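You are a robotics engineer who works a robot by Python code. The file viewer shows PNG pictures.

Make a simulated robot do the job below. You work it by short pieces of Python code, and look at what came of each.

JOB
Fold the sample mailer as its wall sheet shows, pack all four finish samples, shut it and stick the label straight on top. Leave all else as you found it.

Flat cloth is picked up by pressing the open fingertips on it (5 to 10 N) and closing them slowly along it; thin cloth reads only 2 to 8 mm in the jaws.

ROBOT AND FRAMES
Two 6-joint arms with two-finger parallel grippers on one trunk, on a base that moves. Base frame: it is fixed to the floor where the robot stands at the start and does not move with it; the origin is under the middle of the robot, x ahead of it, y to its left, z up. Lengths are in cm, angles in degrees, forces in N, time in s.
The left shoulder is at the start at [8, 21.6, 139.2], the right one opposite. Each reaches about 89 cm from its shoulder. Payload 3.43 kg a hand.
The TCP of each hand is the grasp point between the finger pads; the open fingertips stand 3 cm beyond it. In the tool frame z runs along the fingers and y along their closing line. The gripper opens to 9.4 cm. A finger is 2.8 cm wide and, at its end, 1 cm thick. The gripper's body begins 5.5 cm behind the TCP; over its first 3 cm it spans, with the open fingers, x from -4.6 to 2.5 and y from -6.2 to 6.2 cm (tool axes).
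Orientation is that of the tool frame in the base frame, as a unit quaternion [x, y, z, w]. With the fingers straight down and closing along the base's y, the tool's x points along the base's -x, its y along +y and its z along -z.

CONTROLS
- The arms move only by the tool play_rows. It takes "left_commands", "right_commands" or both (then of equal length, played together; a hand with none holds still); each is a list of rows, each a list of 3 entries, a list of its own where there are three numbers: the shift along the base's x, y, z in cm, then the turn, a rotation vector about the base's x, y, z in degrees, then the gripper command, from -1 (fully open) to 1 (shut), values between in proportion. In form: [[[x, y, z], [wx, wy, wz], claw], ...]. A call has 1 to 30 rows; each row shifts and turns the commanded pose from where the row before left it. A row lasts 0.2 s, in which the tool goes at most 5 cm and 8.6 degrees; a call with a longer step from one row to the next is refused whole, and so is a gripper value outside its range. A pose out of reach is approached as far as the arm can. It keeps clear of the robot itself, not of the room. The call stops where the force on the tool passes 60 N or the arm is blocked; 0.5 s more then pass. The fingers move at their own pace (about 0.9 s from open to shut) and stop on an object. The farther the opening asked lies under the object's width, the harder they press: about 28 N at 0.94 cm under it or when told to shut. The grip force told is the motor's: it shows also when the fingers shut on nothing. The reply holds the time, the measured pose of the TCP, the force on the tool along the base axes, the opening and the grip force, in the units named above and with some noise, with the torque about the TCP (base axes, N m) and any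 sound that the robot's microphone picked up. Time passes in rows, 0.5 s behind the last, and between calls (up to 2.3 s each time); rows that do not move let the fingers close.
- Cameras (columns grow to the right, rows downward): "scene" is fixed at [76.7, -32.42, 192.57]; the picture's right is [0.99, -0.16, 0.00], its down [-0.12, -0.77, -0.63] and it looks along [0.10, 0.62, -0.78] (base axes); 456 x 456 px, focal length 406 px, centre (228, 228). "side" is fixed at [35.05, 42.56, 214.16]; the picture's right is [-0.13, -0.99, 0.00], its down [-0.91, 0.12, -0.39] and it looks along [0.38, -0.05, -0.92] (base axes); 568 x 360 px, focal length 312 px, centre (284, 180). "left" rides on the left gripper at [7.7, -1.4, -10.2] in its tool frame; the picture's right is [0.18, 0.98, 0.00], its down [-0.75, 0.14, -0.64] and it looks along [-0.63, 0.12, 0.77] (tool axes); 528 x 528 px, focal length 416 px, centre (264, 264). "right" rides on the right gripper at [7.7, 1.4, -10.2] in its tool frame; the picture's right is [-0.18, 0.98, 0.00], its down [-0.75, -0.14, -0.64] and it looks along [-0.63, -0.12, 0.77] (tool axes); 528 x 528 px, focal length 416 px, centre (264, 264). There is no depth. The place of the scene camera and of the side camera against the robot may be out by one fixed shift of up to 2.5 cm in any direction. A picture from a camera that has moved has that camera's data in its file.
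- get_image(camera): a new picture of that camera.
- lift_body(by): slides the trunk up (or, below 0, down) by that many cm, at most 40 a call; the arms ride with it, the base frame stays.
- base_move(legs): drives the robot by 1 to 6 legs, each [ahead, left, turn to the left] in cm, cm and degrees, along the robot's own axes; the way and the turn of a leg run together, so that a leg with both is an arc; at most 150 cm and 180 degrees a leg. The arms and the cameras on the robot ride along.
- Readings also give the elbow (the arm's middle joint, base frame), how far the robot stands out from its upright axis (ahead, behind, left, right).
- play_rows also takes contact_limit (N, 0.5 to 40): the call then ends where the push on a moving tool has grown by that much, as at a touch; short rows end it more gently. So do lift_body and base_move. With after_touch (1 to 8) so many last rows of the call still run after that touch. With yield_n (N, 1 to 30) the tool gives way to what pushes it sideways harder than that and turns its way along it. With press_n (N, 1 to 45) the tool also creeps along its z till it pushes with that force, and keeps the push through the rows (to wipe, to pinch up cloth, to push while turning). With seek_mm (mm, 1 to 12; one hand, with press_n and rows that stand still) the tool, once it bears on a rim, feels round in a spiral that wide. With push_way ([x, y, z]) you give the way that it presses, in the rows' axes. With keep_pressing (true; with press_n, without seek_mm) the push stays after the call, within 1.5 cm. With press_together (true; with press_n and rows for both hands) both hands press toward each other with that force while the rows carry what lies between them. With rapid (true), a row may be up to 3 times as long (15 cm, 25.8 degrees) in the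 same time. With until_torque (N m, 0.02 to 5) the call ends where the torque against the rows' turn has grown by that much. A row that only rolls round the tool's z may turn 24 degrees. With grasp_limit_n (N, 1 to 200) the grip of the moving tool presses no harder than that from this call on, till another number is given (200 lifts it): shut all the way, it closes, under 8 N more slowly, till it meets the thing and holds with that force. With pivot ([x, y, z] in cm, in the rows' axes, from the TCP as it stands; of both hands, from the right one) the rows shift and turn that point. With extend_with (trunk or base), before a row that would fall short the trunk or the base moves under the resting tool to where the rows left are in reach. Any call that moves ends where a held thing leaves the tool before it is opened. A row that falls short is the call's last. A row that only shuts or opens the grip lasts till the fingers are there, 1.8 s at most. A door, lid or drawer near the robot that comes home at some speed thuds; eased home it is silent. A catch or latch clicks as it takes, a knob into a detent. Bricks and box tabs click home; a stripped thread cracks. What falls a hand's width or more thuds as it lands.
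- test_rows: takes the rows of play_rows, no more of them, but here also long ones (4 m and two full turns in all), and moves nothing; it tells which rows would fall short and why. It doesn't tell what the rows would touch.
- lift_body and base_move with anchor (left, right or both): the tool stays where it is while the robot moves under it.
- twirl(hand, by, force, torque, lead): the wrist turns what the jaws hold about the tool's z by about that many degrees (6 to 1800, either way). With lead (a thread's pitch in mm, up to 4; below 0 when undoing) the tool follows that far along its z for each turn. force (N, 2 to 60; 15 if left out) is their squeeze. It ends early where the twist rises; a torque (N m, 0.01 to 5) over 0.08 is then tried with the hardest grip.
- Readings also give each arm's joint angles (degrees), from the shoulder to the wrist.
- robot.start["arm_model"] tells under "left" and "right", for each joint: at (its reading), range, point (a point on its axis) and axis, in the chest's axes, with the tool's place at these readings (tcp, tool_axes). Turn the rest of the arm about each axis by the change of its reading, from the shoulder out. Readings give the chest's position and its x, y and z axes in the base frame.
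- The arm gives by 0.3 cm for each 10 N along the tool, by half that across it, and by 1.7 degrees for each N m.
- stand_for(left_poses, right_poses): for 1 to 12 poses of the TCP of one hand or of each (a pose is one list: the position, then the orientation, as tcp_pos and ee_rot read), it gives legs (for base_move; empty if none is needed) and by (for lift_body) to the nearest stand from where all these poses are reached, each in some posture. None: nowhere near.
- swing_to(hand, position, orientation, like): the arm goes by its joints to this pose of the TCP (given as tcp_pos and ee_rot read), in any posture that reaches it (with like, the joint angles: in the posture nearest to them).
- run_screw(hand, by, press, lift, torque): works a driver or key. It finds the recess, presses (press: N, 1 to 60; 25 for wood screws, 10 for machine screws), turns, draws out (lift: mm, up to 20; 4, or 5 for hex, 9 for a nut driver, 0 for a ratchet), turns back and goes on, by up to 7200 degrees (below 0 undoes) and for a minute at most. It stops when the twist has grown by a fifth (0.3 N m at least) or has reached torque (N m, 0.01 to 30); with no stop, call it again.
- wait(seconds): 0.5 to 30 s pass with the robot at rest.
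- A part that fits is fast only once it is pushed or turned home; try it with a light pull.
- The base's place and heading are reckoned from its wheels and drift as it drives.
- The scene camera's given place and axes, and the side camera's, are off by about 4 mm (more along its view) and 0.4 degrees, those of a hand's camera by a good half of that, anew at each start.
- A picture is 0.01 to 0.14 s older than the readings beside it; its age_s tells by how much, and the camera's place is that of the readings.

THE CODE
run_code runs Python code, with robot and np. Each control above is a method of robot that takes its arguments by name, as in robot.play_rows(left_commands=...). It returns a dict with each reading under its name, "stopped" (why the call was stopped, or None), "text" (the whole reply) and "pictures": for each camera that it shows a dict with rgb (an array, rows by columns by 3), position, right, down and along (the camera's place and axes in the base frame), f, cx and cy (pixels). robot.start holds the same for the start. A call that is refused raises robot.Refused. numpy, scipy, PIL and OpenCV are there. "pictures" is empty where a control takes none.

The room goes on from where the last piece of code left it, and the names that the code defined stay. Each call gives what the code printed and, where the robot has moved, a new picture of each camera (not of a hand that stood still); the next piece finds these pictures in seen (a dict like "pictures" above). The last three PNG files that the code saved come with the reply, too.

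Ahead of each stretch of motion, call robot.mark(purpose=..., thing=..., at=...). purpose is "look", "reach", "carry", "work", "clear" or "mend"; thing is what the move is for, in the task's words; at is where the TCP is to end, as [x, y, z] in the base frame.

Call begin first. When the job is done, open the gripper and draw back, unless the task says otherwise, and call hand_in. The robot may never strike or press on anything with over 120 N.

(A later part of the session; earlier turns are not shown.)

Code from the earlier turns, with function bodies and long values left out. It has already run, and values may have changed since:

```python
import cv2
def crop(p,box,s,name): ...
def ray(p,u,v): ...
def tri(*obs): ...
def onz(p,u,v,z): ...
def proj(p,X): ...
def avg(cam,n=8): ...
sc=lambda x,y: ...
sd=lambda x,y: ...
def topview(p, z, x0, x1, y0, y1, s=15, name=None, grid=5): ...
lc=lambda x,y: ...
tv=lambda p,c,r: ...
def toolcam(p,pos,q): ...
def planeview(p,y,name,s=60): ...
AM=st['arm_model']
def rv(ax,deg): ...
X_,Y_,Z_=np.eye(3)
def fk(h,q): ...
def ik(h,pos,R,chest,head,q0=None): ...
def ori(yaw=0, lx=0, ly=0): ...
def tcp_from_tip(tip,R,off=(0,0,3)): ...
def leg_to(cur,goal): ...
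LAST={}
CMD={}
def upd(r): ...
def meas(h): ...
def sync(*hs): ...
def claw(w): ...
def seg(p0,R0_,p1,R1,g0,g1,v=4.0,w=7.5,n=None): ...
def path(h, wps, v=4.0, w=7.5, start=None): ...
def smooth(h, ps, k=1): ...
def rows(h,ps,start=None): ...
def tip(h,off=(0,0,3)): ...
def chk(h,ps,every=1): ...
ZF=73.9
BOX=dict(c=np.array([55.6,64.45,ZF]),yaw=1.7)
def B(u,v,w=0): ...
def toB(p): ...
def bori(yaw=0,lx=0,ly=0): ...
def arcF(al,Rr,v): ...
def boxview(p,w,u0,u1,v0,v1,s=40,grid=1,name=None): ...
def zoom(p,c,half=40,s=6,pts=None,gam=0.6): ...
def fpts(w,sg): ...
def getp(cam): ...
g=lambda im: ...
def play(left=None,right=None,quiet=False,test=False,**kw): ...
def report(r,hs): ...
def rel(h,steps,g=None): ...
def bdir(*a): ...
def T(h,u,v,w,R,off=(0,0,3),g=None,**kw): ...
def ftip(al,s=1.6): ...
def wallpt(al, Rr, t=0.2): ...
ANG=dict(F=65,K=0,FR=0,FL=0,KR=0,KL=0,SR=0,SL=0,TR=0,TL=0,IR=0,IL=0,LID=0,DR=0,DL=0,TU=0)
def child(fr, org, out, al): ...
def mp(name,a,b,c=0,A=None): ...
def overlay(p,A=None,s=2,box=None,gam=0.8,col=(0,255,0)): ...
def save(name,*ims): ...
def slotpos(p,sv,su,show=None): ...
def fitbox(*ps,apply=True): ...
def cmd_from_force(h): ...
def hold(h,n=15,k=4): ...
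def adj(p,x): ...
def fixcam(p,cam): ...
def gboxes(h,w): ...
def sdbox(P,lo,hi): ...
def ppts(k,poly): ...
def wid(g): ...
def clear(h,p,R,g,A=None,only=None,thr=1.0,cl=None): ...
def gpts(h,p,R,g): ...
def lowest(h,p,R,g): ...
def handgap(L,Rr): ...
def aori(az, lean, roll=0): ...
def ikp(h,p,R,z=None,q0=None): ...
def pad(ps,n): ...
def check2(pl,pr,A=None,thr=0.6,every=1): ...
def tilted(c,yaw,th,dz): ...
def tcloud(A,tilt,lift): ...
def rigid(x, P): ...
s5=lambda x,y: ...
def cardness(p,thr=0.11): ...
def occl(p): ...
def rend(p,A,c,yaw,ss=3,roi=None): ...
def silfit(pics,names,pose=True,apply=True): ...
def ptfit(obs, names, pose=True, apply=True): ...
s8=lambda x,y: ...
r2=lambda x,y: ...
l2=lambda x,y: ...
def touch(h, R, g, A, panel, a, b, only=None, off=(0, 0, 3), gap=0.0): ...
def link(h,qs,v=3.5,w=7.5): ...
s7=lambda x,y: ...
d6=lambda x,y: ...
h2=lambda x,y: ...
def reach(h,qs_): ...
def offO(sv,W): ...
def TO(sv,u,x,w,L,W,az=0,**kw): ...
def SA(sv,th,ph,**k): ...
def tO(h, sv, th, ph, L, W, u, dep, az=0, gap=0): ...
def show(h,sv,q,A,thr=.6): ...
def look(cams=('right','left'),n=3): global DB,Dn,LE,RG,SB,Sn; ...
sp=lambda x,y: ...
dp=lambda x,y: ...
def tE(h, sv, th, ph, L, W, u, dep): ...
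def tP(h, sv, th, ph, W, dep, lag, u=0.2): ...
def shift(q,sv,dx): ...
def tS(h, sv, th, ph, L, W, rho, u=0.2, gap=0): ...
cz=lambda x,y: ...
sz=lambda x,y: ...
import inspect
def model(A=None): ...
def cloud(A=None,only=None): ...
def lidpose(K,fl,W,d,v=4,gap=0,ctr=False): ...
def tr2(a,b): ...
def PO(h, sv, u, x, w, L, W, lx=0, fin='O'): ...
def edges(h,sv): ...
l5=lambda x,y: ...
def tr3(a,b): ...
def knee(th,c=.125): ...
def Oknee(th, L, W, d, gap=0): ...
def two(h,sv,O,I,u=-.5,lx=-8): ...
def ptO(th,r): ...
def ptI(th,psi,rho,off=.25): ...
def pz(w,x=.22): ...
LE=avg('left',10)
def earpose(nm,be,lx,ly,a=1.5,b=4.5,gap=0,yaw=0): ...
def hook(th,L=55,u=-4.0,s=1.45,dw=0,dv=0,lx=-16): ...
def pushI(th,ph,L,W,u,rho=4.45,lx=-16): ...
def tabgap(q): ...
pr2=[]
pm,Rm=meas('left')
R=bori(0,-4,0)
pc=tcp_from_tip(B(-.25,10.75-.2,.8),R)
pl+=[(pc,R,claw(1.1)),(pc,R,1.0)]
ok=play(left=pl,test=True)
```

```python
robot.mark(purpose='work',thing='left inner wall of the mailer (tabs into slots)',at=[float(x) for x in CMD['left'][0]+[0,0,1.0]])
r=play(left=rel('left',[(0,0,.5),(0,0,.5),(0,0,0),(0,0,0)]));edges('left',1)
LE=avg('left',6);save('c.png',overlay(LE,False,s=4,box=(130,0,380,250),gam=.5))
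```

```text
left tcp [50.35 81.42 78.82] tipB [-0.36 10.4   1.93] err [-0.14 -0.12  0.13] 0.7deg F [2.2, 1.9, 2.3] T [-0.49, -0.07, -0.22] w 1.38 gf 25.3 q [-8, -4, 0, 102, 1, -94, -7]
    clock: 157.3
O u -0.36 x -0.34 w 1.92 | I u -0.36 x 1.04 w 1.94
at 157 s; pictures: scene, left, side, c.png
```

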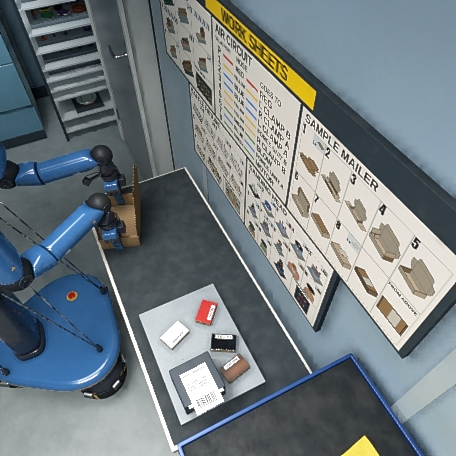

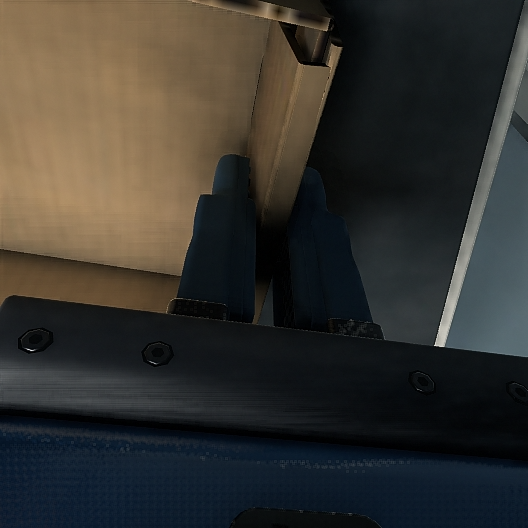

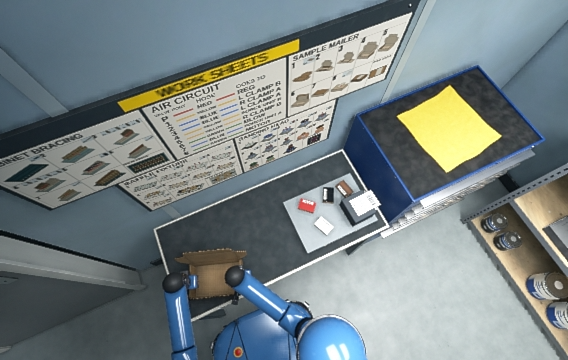

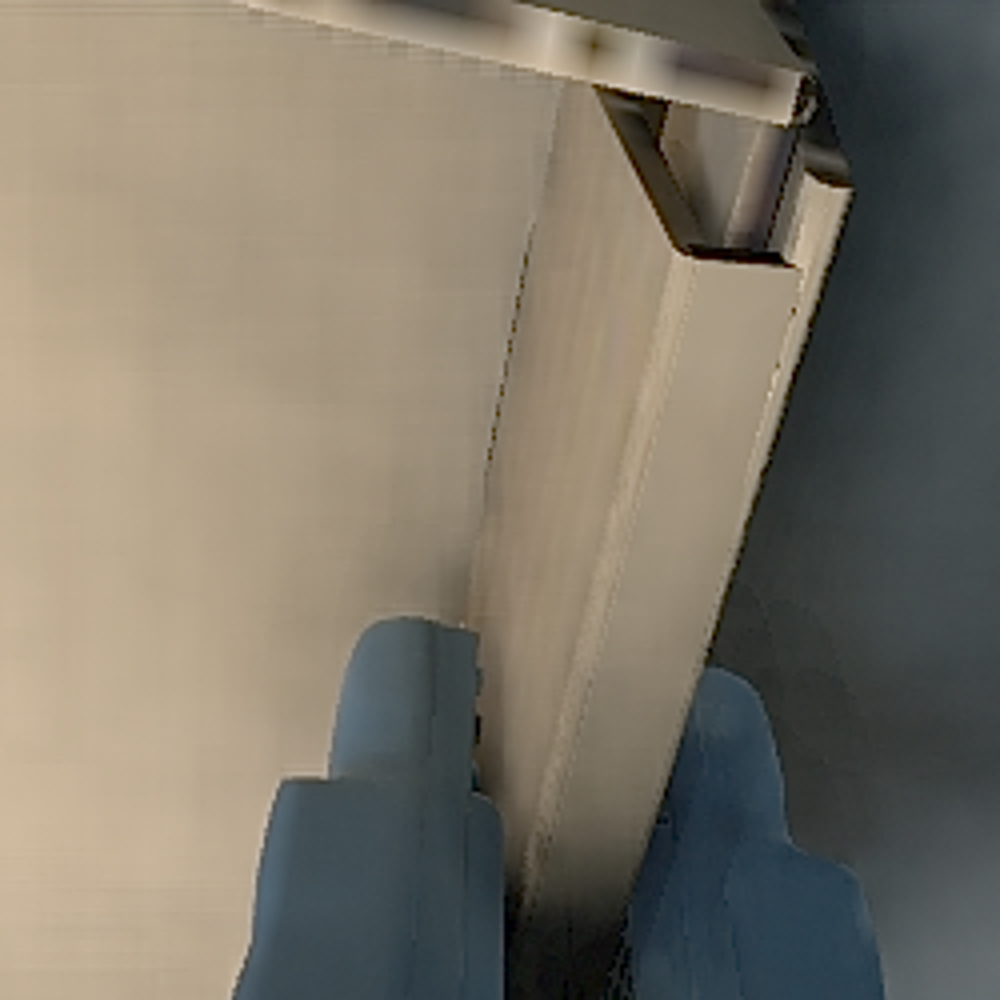

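```python
def pz(w,x=.25): return tcp_from_tip(B(-.25,10.75-x,w),R)
pl=[(pz(1.8,.35),R,claw(2.2)),(pz(1.25,.4),R,claw(2.2)),(pz(.72,.4),R,claw(2.2)),(pz(.78,.3),R,claw(1.4)),(pz(.85,.25),R,1.0),(pz(.85,.25),R,1.0)]
r=play(left=pl);edges('left',1)
LE=avg('left',6);save('c.png',overlay(LE,False,s=4,box=(130,0,380,250),gam=.5))
```

```text
left tcp [50.37 81.54 78.05] tipB [-0.35 10.56  1.16] err [-0.12  0.05  0.31] 0.4deg F [-1.2, 2.3, 4.6] T [0.07, -0.04, -0.1] w 1.31 gf 25.2 q [-8, -4, 0, 100, 0, -92, -7]
    clock: 158.7
O u -0.35 x -0.47 w 1.16 | I u -0.35 x 0.84 w 1.16
at 159 s; pictures: scene, left, side, c.png
```

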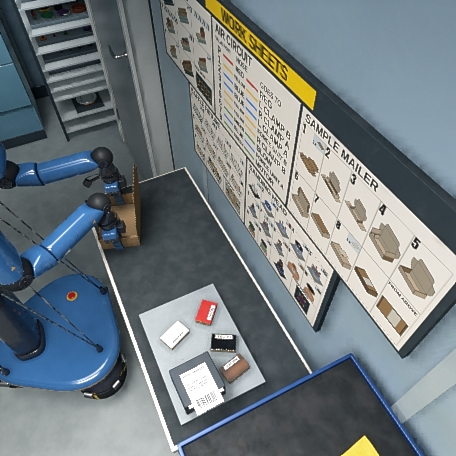

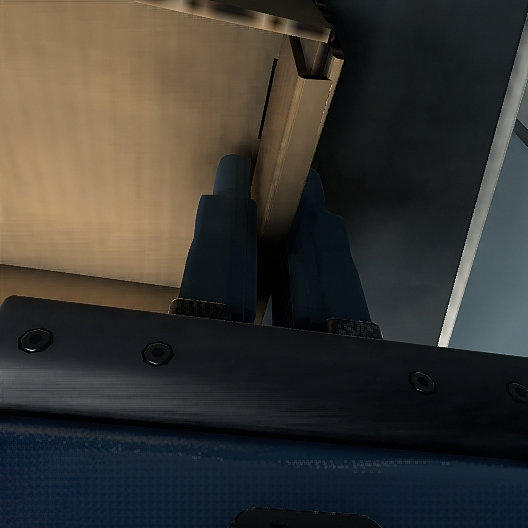

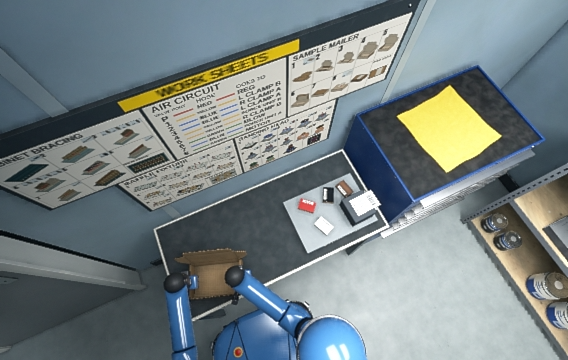

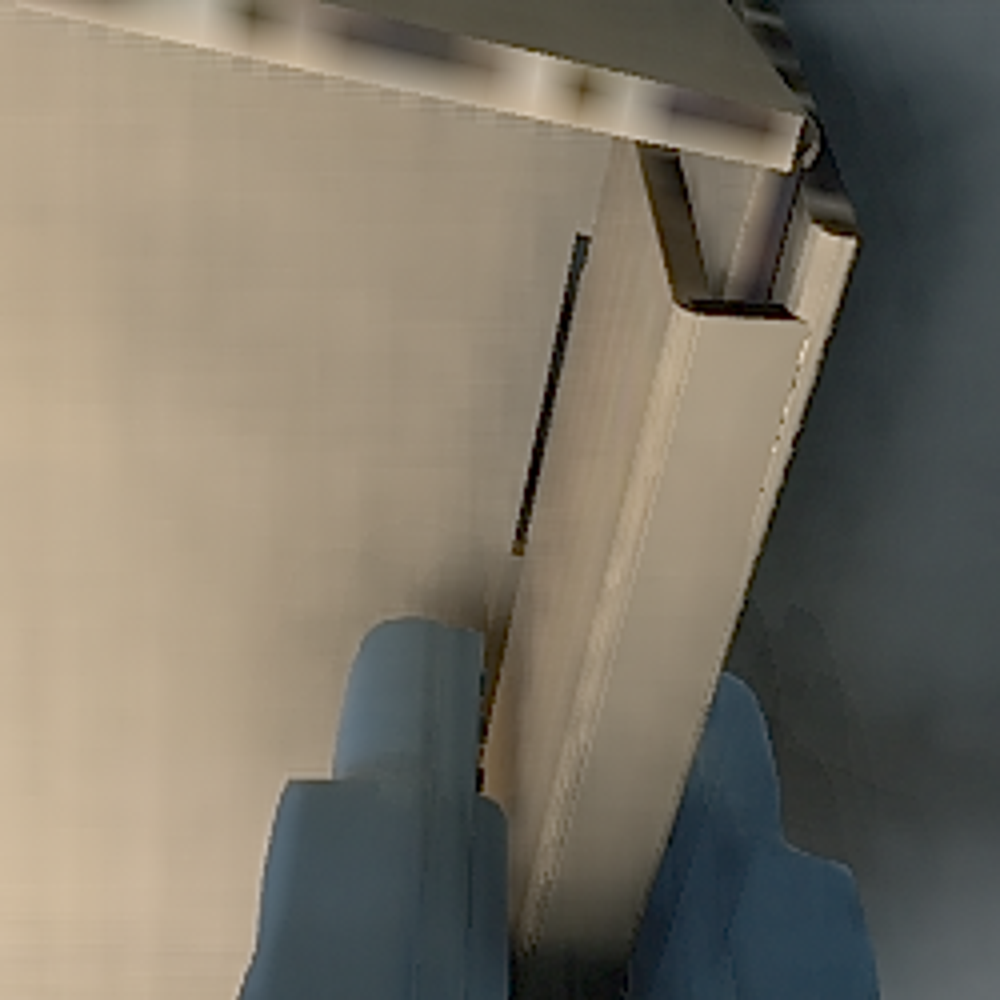

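```python
r=play(left=rel('left',[(0,.05,-.35),(0,0,-.4),(0,0,-.4),(0,0,0),(0,0,0)]),grasp_limit_n=16);edges('left',1)
LE=avg('left',6);save('c.png',overlay(LE,False,s=4,box=(130,0,380,250),gam=.5))
```

```text
left tcp [50.41 81.36 77.46] tipB [-0.31 10.39  0.57] err [-0.08 -0.18  0.87] 0.6deg F [-2.3, 2.2, 18.6] T [0.07, 0.04, -0.08] w 1.39 gf 15.7 q [-8, -4, 0, 99, 0, -91, -7]
    clock: 159.8 | heard: click, click
O u -0.30 x -0.34 w 0.57 | I u -0.31 x 1.05 w 0.56
at 160 s; pictures: scene, left, side, c.png
```

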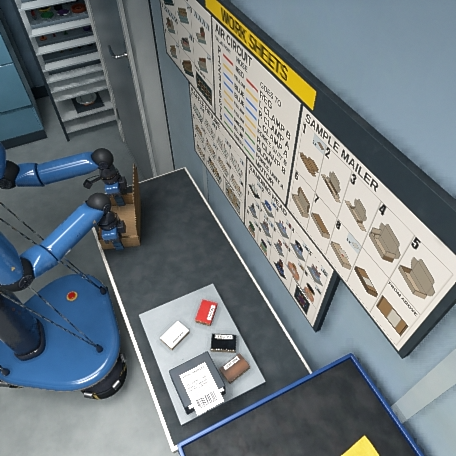

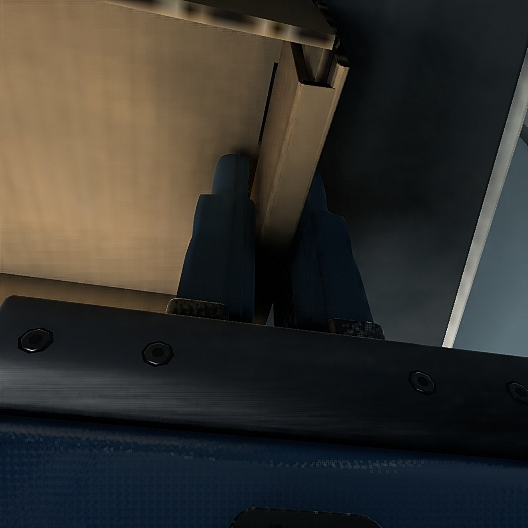

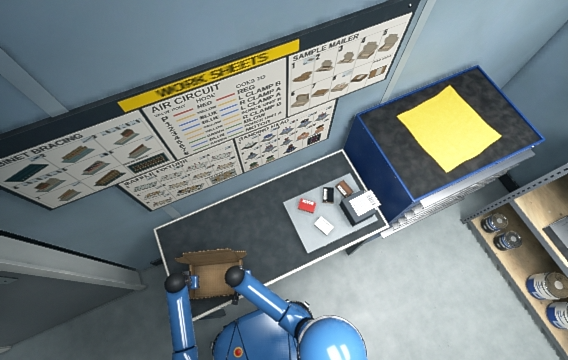

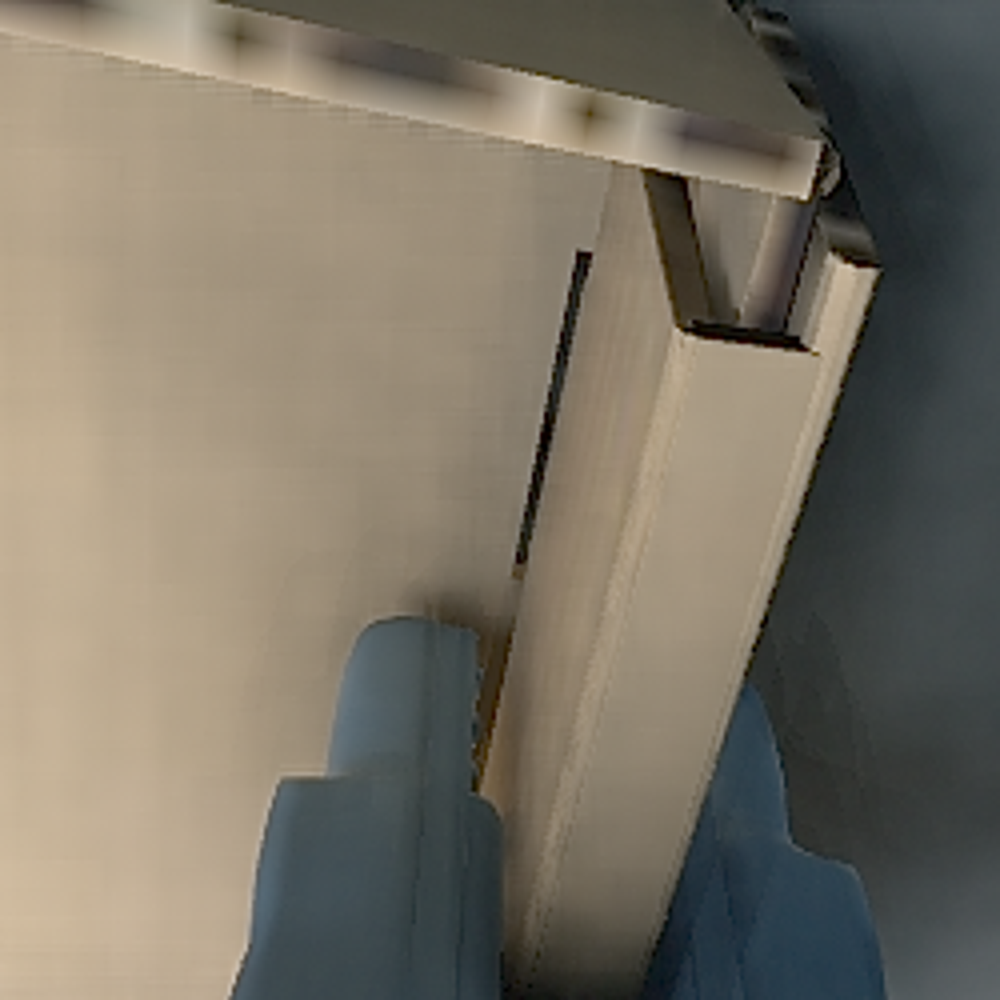

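```python
ANG.update(SL=90,TL=90,IL=90,F=85,K=85)
Sn=avg('scene',16);Dn=avg('side',16)
save('a.png',overlay(Sn,False,s=7,box=(130,275,280,435),gam=.9))
save('b.png',overlay(Dn,False,s=9,box=(275,160,400,262),gam=.9))
save('c.png',overlay(Sn,False,s=5,box=(270,105,456,365),gam=1))
```

```text
at 160 s; pictures: a.png, b.png, c.png
```

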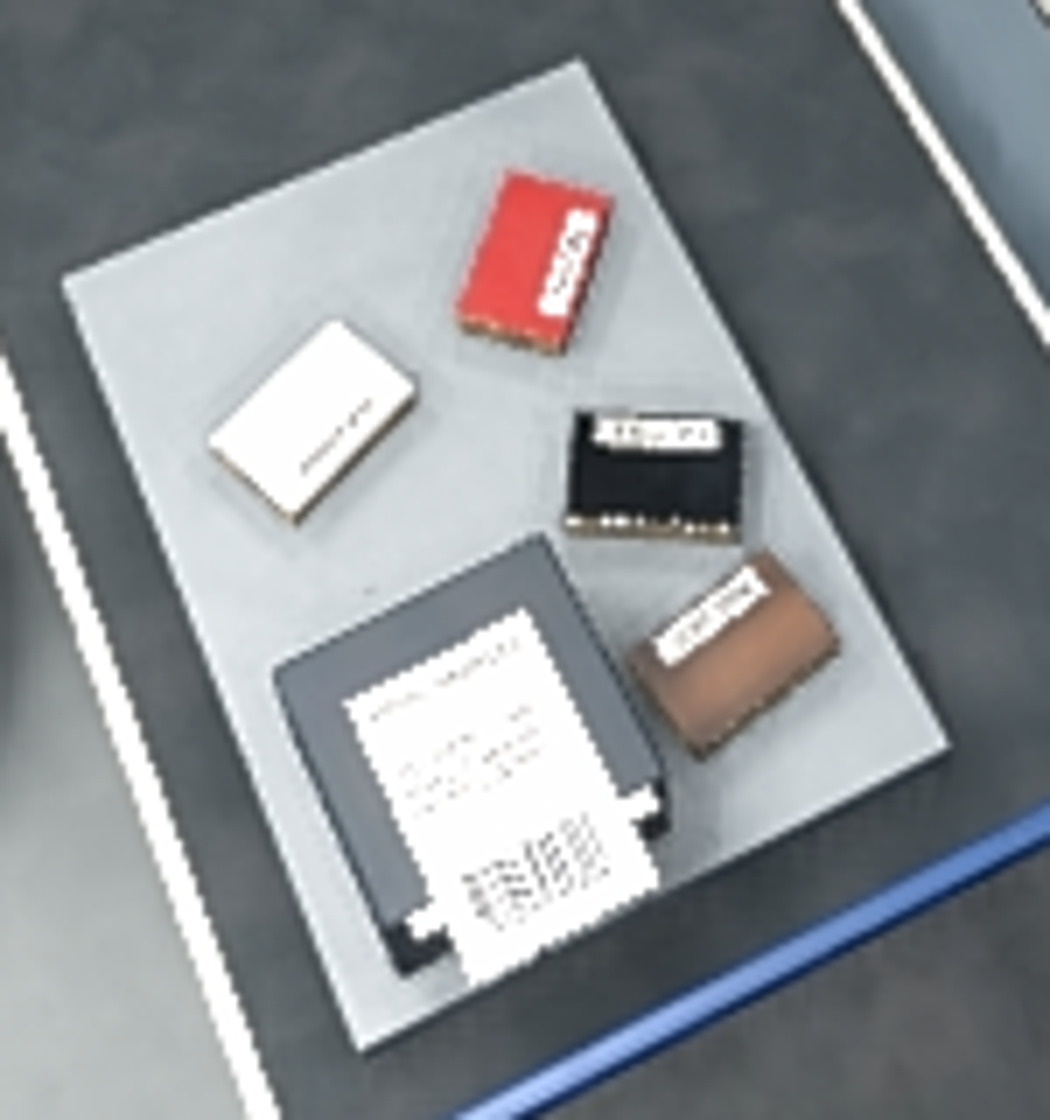

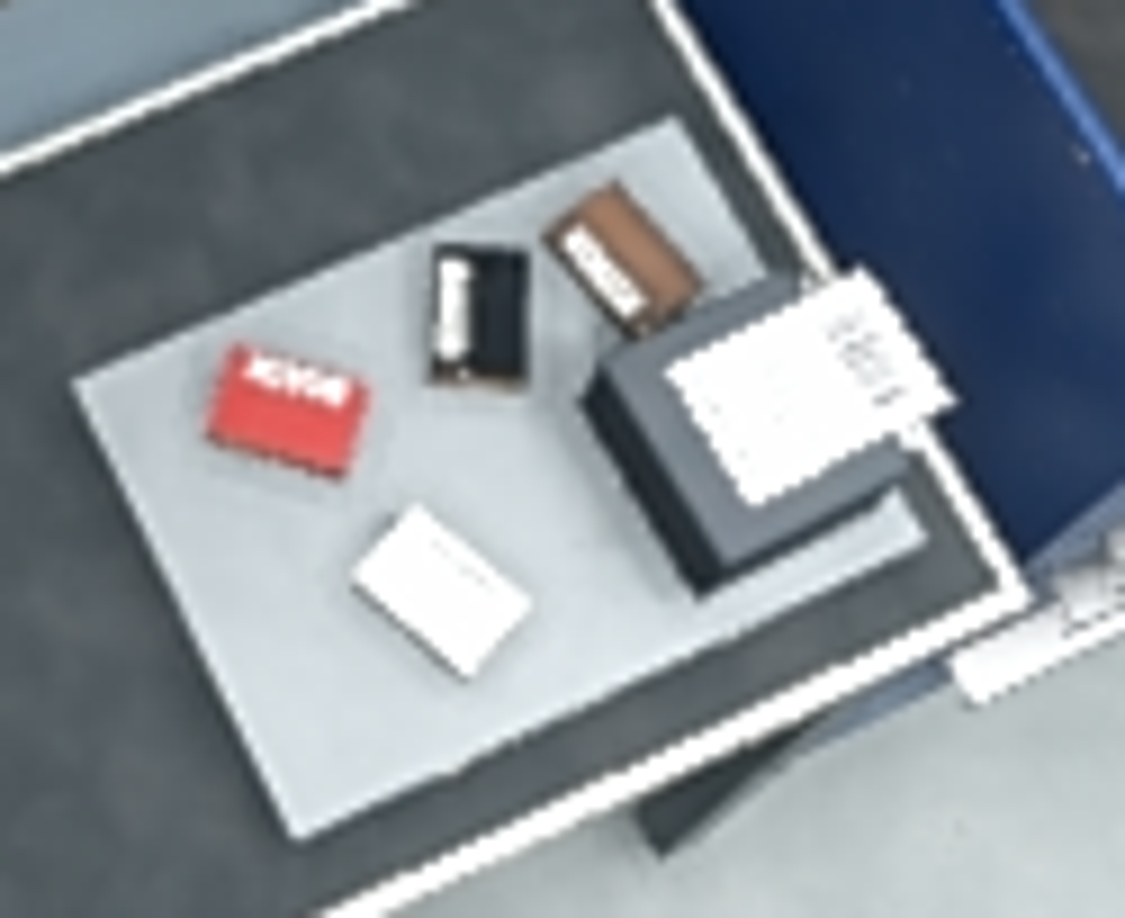

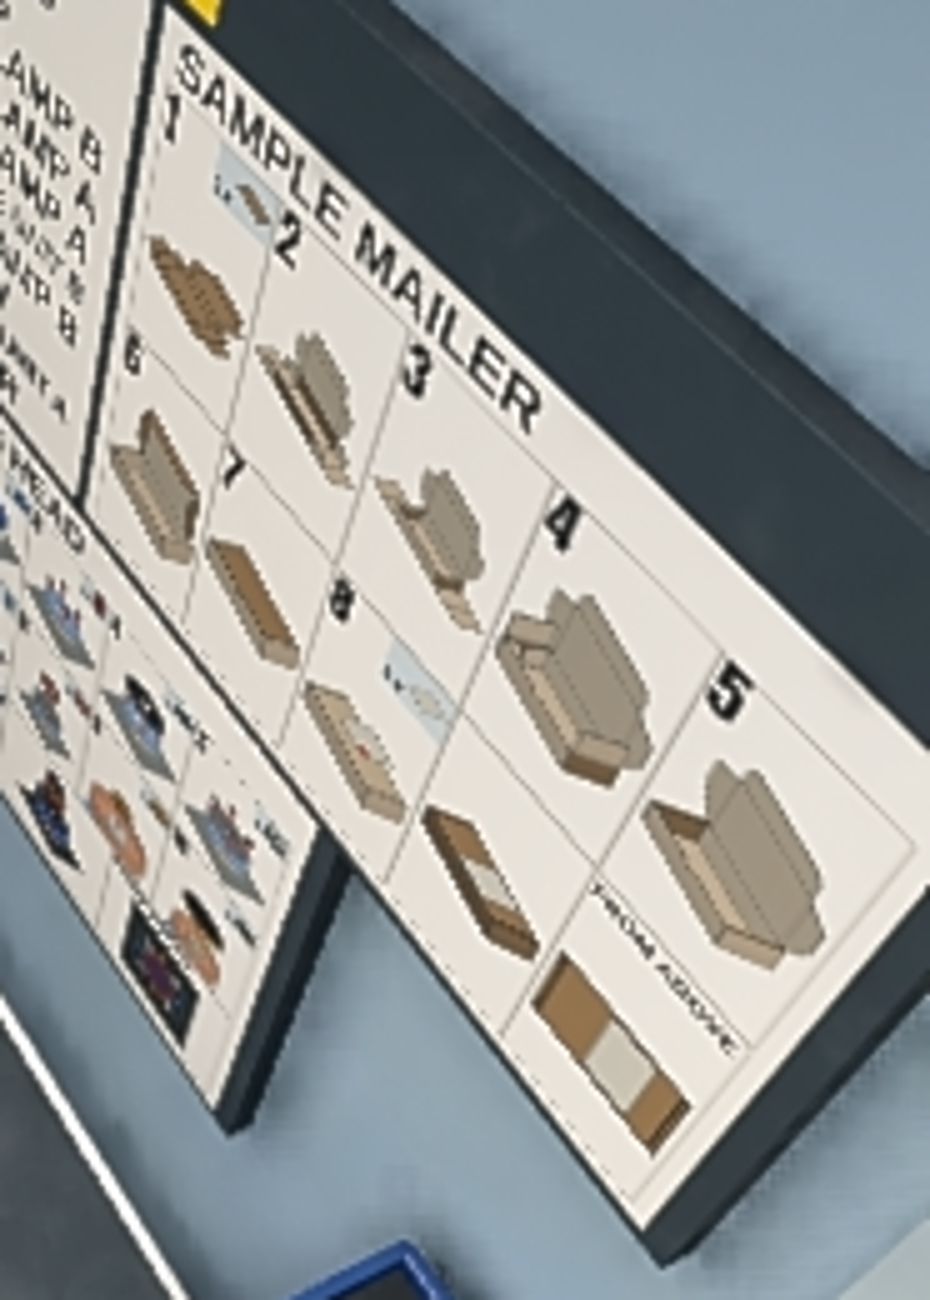

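```python
s7=lambda x,y:(130+x/7,275+y/7);d9=lambda x,y:(275+x/9,160+y/9)
TN=np.array([.952,.306,0]);TN/=np.linalg.norm(TN);TT=np.array([-TN[1],TN[0],0]);T0=np.array([45.2,53.9,0]);TYAW=np.degrees(np.arctan2(TN[1],TN[0]))
def toT(p): q=np.array(p)-T0;return np.array([q@TN,q@TT,q[2]])
def TB(d,s,z): return T0+d*TN+s*TT+[0,0,z]
PT=dict(red=[((510,170),(207,435)),((613,197),(232,343)),((563,340),(370,375)),((457,312),(345,470))],
white=[((335,318),(352,577)),((415,388),(418,503)),((293,512),(533,603)),((208,440),(468,680))],
black=[((575,410),(430,372)),((743,418),(435,243)),((740,525),(528,247)),((567,515),(525,378))],
brown=[((762,550),(545,232)),((840,632),(615,180)),((700,750),(700,275)),((627,660),(635,328))],
label=[((525,607),(665,372)),((343,702),(755,507)),((472,990),(958,402)),((662,885),(862,268))],
tray=[((580,58),(72,385)),((62,280),(298,840)),((362,1052),(925,540)),((950,745),(673,118))],
disp=[((540,535),(603,357)),((275,672),(720,572))])
OBJ={}
for k,v in PT.items():
    Q=[];e=[]
    for a,b in v:
        x,er=tri((Sn,*s7(*a)),(Dn,*d9(*b)));Q.append(x);e.append(er[0])
    Q=np.array(Q);OBJ[k]=Q;print(k,'c',Q.mean(0).round(2),'T',toT(Q.mean(0)).round(1),'miss',np.round(e,2))
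    for i in range(len(Q)): d=Q[(i+1)%len(Q)]-Q[i];print('    ',Q[i].round(1),toT(Q[i]).round(1),'len %.1f dir %.0f'%(np.linalg.norm(d[:2]),np.degrees(np.arctan2(d[1],d[0]))))
H=cv2.getPerspectiveTransform(np.float32([(567,955),(692,1105),(657,1155),(533,1000)]),np.float32([(0,0),(600,0),(600,370),(0,370)])+50)
im=overlay(Sn,False,s=5,box=(270,105,456,365),gam=1);save('a.png',cv2.warpPerspective(im,H,(700,470),flags=cv2.INTER_CUBIC))
```

```text
red c [78.1  28.45 77.58] T [ 23.5 -34.3  77.6] miss [0.13 0.   0.17 0.02]
     [77.3 32.8 77.4] [ 24.1 -29.9  77.4] len 5.0 dir -24
     [81.8 30.8 77.4] [ 27.8 -33.2  77.4] len 7.3 dir -113
     [78.9 24.1 77.9] [ 23.  -38.7  77.9] len 5.0 dir 155
     [74.4 26.1 77.6] [ 19.3 -35.3  77.6] len 7.3 dir 66
white c [67.74 22.37 77.52] T [ 11.8 -36.9  77.5] miss [0.04 0.   0.09 0.05]
     [69.  26.7 77.5] [ 14.3 -33.2  77.5] len 5.0 dir -50
     [72.2 22.8 77.7] [ 16.2 -37.9  77.7] len 7.4 dir -140
     [66.6 18.1 77.6] [  9.4 -40.7  77.6] len 5.1 dir 132
     [63.2 21.9 77.4] [  7.3 -36.   77.4] len 7.5 dir 40
black c [82.01 17.88 77.51] T [ 24.  -45.6  77.5] miss [0.07 0.   0.   0.02]
     [79.  21.  77.4] [ 22.1 -41.7  77.4] len 7.2 dir -12
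     [86.  19.5 77.4] [ 28.3 -45.2  77.4] len 4.8 dir -101
     [85.1 14.8 77.6] [ 26.  -49.4  77.6] len 7.2 dir 168
     [78.  16.3 77.6] [ 19.7 -45.9  77.6] len 4.8 dir 79
brown c [84.08  9.87 77.47] T [ 23.5 -53.8  77.5] miss [0.02 0.12 0.24 0.2 ]
     [85.9 13.7 77.4] [ 26.4 -50.7  77.4] len 4.7 dir -59
     [88.3  9.6 77.7] [ 27.5 -55.3  77.7] len 7.0 dir -150
     [82.3  6.1 77.4] [ 20.7 -56.9  77.4] len 4.6 dir 122
     [79.9 10.  77.4] [ 19.6 -52.4  77.4] len 7.0 dir 31
label c [74.12  3.71 83.26] T [ 12.2 -56.6  83.3] miss [0.06 0.09 0.05 0.12]
     [75.8 10.6 83.1] [ 15.9 -50.6  83.1] len 7.8 dir -159
     [68.5  7.8 83.5] [  8.1 -51.   83.5] len 11.6 dir -70
     [72.4 -3.1 83.5] [  8.4 -62.6  83.5] len 7.9 dir 21
     [79.8 -0.4 83. ] [ 16.3 -62.2  83. ] len 11.6 dir 110
tray c [74.51 18.24 75.6 ] T [ 17.  -42.9  75.6] miss [0.08 0.05 0.03 0.01]
     [81.3 39.2 75.7] [ 29.8 -25.   75.7] len 25.7 dir -162
     [56.8 31.2 75.8] [  4.1 -25.2  75.8] len 35.5 dir -72
     [67.7 -2.7 75.3] [  4.2 -60.7  75.3] len 25.7 dir 18
     [92.2  5.3 75.6] [ 29.9 -60.7  75.6] len 35.7 dir 108
disp c [71.35 11.58 82.66] T [ 11.9 -48.3  82.7] miss [0.06 0.09]
     [76.8 13.4 83.2] [ 17.7 -48.2  83.2] len 11.5 dir -162
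     [65.9  9.8 82.2] [  6.2 -48.3  82.2] len 11.5 dir 18
at 160 s; pictures: a.png
```

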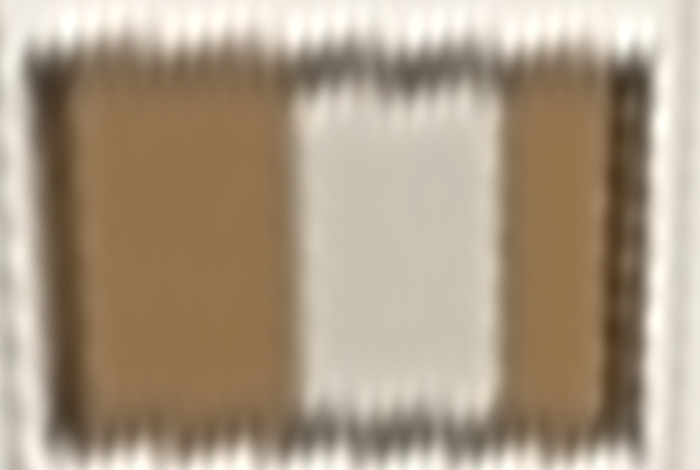

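```python
# cabinet top corners
for a,b in(((351,354),(478,66)),):
    pass
cab=tri((Sn,351,355),(Dn,355,118));print('cab back-left',cab[0].round(1),toT(cab[0]).round(1),cab[1])
cab2=tri((Sn,184,452),(Dn,411,203));print('cab front-left?',cab2[0].round(1),toT(cab2[0]).round(1),cab2[1])
SAM={}
for k in('red','white','black','brown'):
    Q=OBJ[k];e=[Q[1]-Q[0],Q[2]-Q[3]],[Q[2]-Q[1],Q[3]-Q[0]];e=[np.mean(x,0) for x in e];e=max(e,key=np.linalg.norm)
    SAM[k]=dict(c=Q.mean(0),yaw=(np.degrees(np.arctan2(e[1],e[0]))+90)%180-90)
print(SAM)
def evalstand(bd,bs,xd,xs,zs):
    base=TB(bd,bs,0);old=dict(BOX);BOX.update(c=TB(xd,xs,ZF),yaw=TYAW);out={}
    P={}
    for k,s in SAM.items(): P[k]=('right',np.r_[s['c'][:2],79.2],ori(s['yaw']),[-20,10,0,70,0,-80,0])
    for nm,v in(('putL',3.6),('putR',-3.6)): P[nm]=('right',*T('right',.6,v,.6,bori(0))[:2],[-20,10,0,70,0,-80,0])
    P['Ltop']=('left',*T('left',7.5,-1,18,bori(-90,-6,0))[:2],[-20,10,0,110,0,-100,-80])
    P['Rtop']=('right',*T('right',7.5,1,18,bori(90,-6,0))[:2],[20,10,0,110,0,-100,80])
    P['Rtuck']=('right',*T('right',6.5,1,18,bori(90,-100,0))[:2],[20,-30,0,110,0,0,80])
    P['Lflap']=('left',*T('left',10,13,12,bori(0,0,45))[:2],[20,20,0,70,40,-100,-30])
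    P['Rflap']=('right',*T('right',10,-13,12,bori(0,0,-45))[:2],[0,0,0,90,40,-80,0])
    P['Lwall']=('left',*T('left',-1,11,5.4,bori(0,-5,25))[:2],[0,0,0,90,20,-100,-10])
    Rl=rv(Z_,TYAW-90)@ori(0,0,-90);P['label']=('right',tcp_from_tip(TB(10.3,-61.3,83.2),Rl),Rl,[-10,-20,0,100,0,20,-90])
    P['stick']=('right',*T('right',4.3,-3.7,7.5,bori(0,0,-88))[:2],[9,-18,0,88,84,-75,-19])
    for z in zs:
        o=[]
        for k,(h,p,R,q0) in P.items():
            q,e,mg=ik(h,p,R,np.r_[base[:2],z],TYAW,np.array(q0,float));o.append('%s %s%.0f'%(k,'!%.1f/'%e if e>.1 else '',mg))
        print(z,' '.join(o))
    BOX.update(old)
for cfg in((-31,-9,14,-3),(-31,-12,14,-3),(-33,-9,13,-3)):
    print(cfg);evalstand(*cfg,(130,135,141))
```

```text
cab back-left [111.5   2.6  94.1] [ 47.4 -69.1  94.1] [0.44151398394678776, 0.44151398394681357]
cab front-left? [ 69.1 -12.1  92.2] [  2.5 -70.2  92.2] [0.02743325970552494, 0.02743325970552502]
{'red': {'c': array([78.10176081, 28.45244907, 77.58460039]), 'yaw': np.float64(66.42767677214937)}, 'white': {'c': array([67.73721027, 22.36588973, 77.52121015]), 'yaw': np.float64(39.94593532994887)}, 'black': {'c': array([82.01490706, 17.88126488, 77.51357559]), 'yaw': np.float64(-11.757391009738043)}, 'brown': {'c': array([84.07937646,  9.86786205, 77.46715146]), 'yaw': np.float64(30.882746865136056)}}
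(-31, -9, 14, -3)
130 red 13 white 8 black 15 brown 18 putL 18 putR 15 Ltop !2.7/0 Rtop !41.7/0 Rtuck 52 Lflap 3 Rflap 12 Lwall 9 label 35 stick 26
135 red 22 white 17 black 24 brown 28 putL 27 putR 24 Ltop 0 Rtop !3.9/0 Rtuck 52 Lflap 9 Rflap 18 Lwall 17 label 35 stick 27
141 red 34 white 28 black 37 brown 38 putL 41 putR 35 Ltop 10 Rtop !4.2/0 Rtuck 47 Lflap 17 Rflap 26 Lwall 27 label 35 stick !2.4/10
(-31, -12, 14, -3)
130 red 13 white 8 black 15 brown 17 putL 20 putR 16 Ltop !3.0/0 Rtop !42.7/0 Rtuck 50 Lflap 1 Rflap 14 Lwall 7 label 36 stick 30
135 red 22 white 17 black 24 brown 26 putL 30 putR 25 Ltop !0.2/0 Rtop !3.9/0 Rtuck 50 Lflap 7 Rflap 20 Lwall 15 label 36 stick 30
141 red 34 white 27 black 36 brown 39 putL 37 putR 37 Ltop 9 Rtop !4.1/0 Rtuck 46 Lflap 16 Rflap 28 Lwall 25 label 36 stick !2.5/10
(-33, -9, 13, -3)
130 red 15 white 8 black 17 brown 21 putL 19 putR 15 Ltop !2.5/0 Rtop !41.7/0 Rtuck 54 Lflap 4 Rflap 12 Lwall 9 label 38 stick 26
135 red 24 white 17 black 27 brown 31 putL 28 putR 24 Ltop 1 Rtop !4.0/0 Rtuck 53 Lflap 10 Rflap 18 Lwall 17 label 38 stick 27
141 red 36 white 28 black 40 brown 25 putL 42 putR 36 Ltop 11 Rtop !4.2/0 Rtuck 46 Lflap 18 Rflap 26 Lwall 27 label 37 stick !2.8/10
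at 160 s; pictures: none, as the robot has not moved
```

```python
src=inspect.getsource(evalstand).replace("[20,10,0,110,0,-100,80]","[0,10,0,110,0,-100,-60]").replace("[20,-30,0,110,0,0,80]","[0,-30,0,110,0,20,-60]")
exec(src)
for cfg in((-32,-9,14,-3),(-32,-7,15,-2)):
    print(cfg);evalstand(*cfg,(136,138,140))
cur=LAST['robot x, y, heading'];print(toT([cur[0],cur[1],0]).round(1),toT(BOX['c']).round(1),LAST['chest position'],LAST['stands out'])
goal=TB(-32,-9,0);print(goal,leg_to(cur,[goal[0],goal[1],TYAW]))
print(AM['right']['range'])
```

```text
(-32, -9, 14, -3)
136 red 25 white 19 black 28 brown 31 putL 30 putR 26 Ltop 2 Rtop 7 Rtuck 18 Lflap 11 Rflap 20 Lwall 19 label 36 stick 10
138 red 29 white 22 black 32 brown 36 putL 34 putR 30 Ltop 6 Rtop 10 Rtuck 22 Lflap 14 Rflap 22 Lwall 22 label 36 stick !1.1/10
140 red 33 white 26 black 36 brown 37 putL 39 putR 34 Ltop 9 Rtop 13 Rtuck 27 Lflap 17 Rflap 25 Lwall 26 label 36 stick !2.3/10
(-32, -7, 15, -2)
136 red 25 white 19 black 28 brown 33 putL 30 putR 26 Ltop 3 Rtop 7 Rtuck 19 Lflap 13 Rflap 20 Lwall 20 label 35 stick !0.5/10
138 red 29 white 22 black 33 brown 38 putL 35 putR 30 Ltop 7 Rtop 11 Rtuck 23 Lflap 16 Rflap 22 Lwall 23 label 35 stick !1.6/10
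140 red 33 white 26 black 37 brown 31 putL 40 putR 34 Ltop 10 Rtop 14 Rtuck 28 Lflap 18 Rflap 25 Lwall 27 label 35 stick !2.7/10
[-29.8  10.5   0. ] [10.6 14.5 73.9] [13.15, 54.66, 134.71] [46.8, 39.7, 35.9, 35.1]
[17.48916866 35.53944918  0.        ] [-1.6902405459752343, -19.569174360643956, 3.218888914522781]
[[-107.0, 107.0], [-66.0, 124.0], [0.0, 0.0], [2.0, 147.0], [-164.0, 164.0], [-115.0, 115.0], [-172.0, 172.0]]
at 160 s; pictures: none, as the robot has not moved
```

```python
pm,Rm=meas('right');CMD['right']=(np.r_[pm[:2],pm[2]-0.04*LAST['right_force'][2]],CMD['right'][1])
pr=rel('right',[(0,0,.7),(0,0,.7)],g=claw(3.6))+[]
pr+=path('right',[(pr[-1][0]+[0,0,1.5],None,claw(3.6)),(pr[-1][0]+[0,0,6.3],None,claw(4.5)),(pr[-1][0]+np.array(bdir(-1,-5,9)),bori(8,-3,0),claw(6.8))],start=pr[-1])
check2(None,pr[3:],thr=.6)
robot.mark(purpose='clear',thing='right wall of the mailer',at=[float(x) for x in pr[-1][0]])
r=play(right=pr)
RG=avg('right',4);save('a.png',overlay(RG,False,s=2,box=(0,0,528,400),gam=.7))
print(LAST['left_force'],LAST['left_width'])
```

```text
hand gap min 8.6
right n 4 max err 0.00 min margin 5 [ -28.   -8.    0.  120.   -2. -110.   34.]
right tcp [49.   55.3  86.12] tipB [ -1.62 -15.69   9.22] err [-0.16 -0.28 -0.05] 0.4deg F [-0.1, -0.5, 0.4] T [0.01, -0.01, -0.04] w 6.8 gf 0.1 q [-28, -9, 0, 120, -2, -109, 34]
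    clock: 161.8
[-3.5, 0.3, 17.0] 1.34
at 162 s; pictures: scene, right, side, a.png
```

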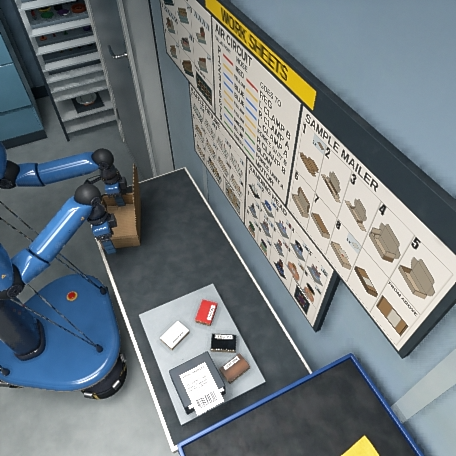

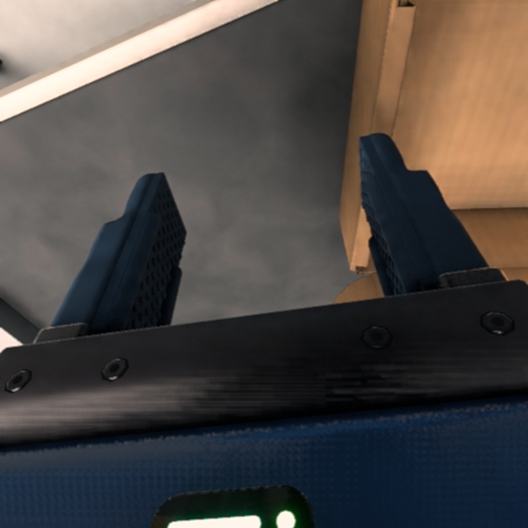

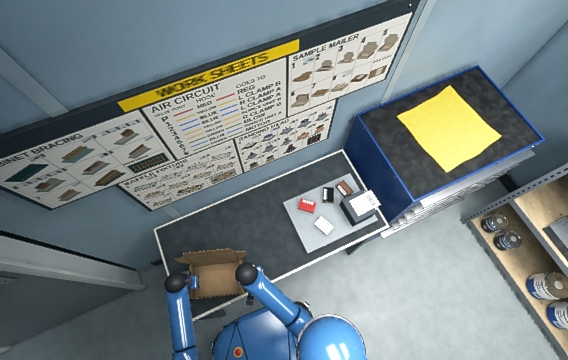

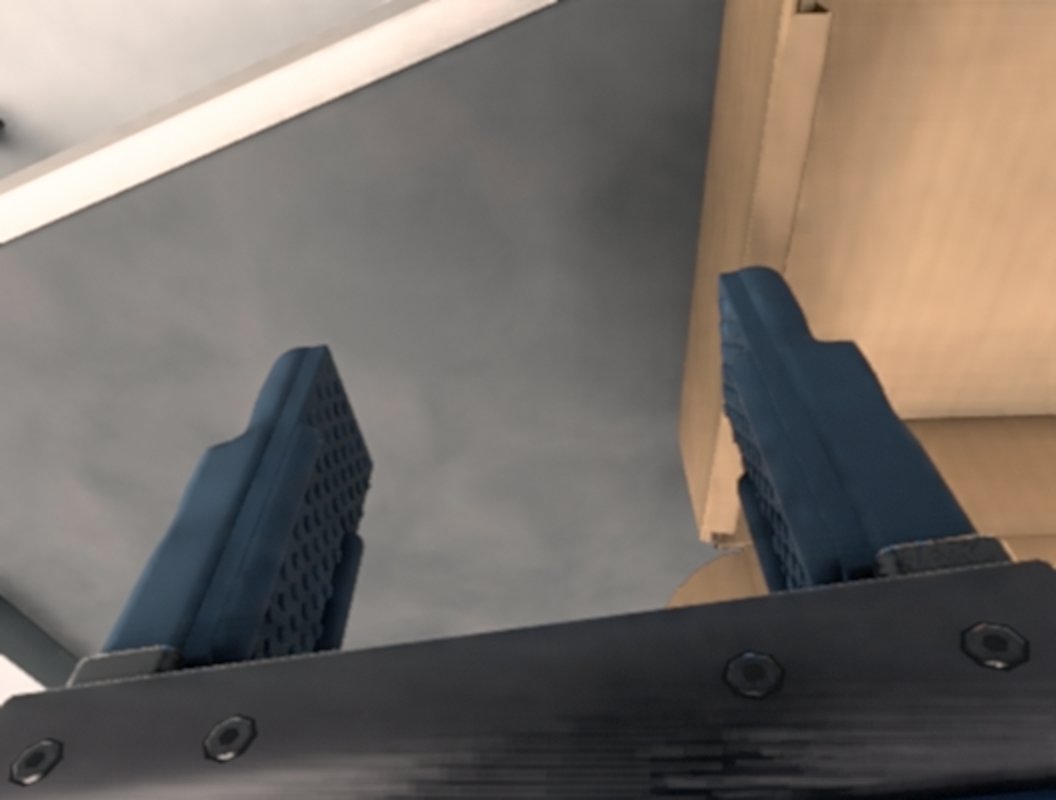

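```python
pm,Rm=meas('left');HB=(Rm.T@(BOX['c']-pm),Rm.T@rv(Z_,BOX['yaw']))
tgt=TB(14,-3,ZF);Rt=rv(Z_,TYAW)@HB[1].T;ptg=tgt-Rt@HB[0]
robot.mark(purpose='carry',thing='mailer',at=[float(x) for x in ptg])
r=upd(robot.lift_body(by=4.3));sync();report(r,['left'])
if not r['stopped'] and LAST['left_width']>1.1:
    cur=LAST['robot x, y, heading'];goal=TB(-32,-9,0)
    r=upd(robot.base_move(legs=[leg_to(cur,[goal[0],goal[1],TYAW])]));sync();report(r,['left','right'])
print(LAST['robot x, y, heading'],LAST['chest position'])
pm,Rm=meas('left');Rb=Rm@HB[1];BOX['c']=pm+Rm@HB[0];BOX['yaw']=np.degrees(np.arctan2(Rb[1,0],Rb[0,0]));print(BOX,toT(BOX['c']))
look()
```

```text
left tcp [50.43 81.48 80.87] tipB [-0.32 10.5   3.98] err [0. 0. 0.] 0.0deg F [0.3, 0.3, 0.2] T [0.08, 0.0, -0.01] w 1.33 gf 14.3 q [-8, -4, 0, 98, 0, -90, -7]
    clock: 163.0
left tcp [52.7  64.1  80.75] tipB [ 2.06 -6.85  3.86] err [0. 0. 0.] 0.0deg F [-0.4, 0.1, 0.5] T [0.08, 0.03, 0.03] w 1.33 gf 14.1 q [-8, -4, 0, 98, 0, -90, -7]
right tcp [52.91 38.   90.32] tipB [  2.38 -32.95  13.42] err [0. 0. 0.] 0.0deg F [0.7, -1.2, -0.7] T [0.0, -0.02, 0.0] w 6.8 gf 0.1 q [-28, -9, 0, 120, -2, -109, 34]
    clock: 165.2
[17.2, 35.37, 17.7] [17.43, 35.18, 139.16]
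{'c': array([53.64957102, 53.62007553, 77.3885879 ]), 'yaw': np.float64(3.205985766917433)} [ 7.95857348 -2.85214239 77.3885879 ]
at 165 s; pictures: scene, right, left, side, a.png, c.png, b.png
```

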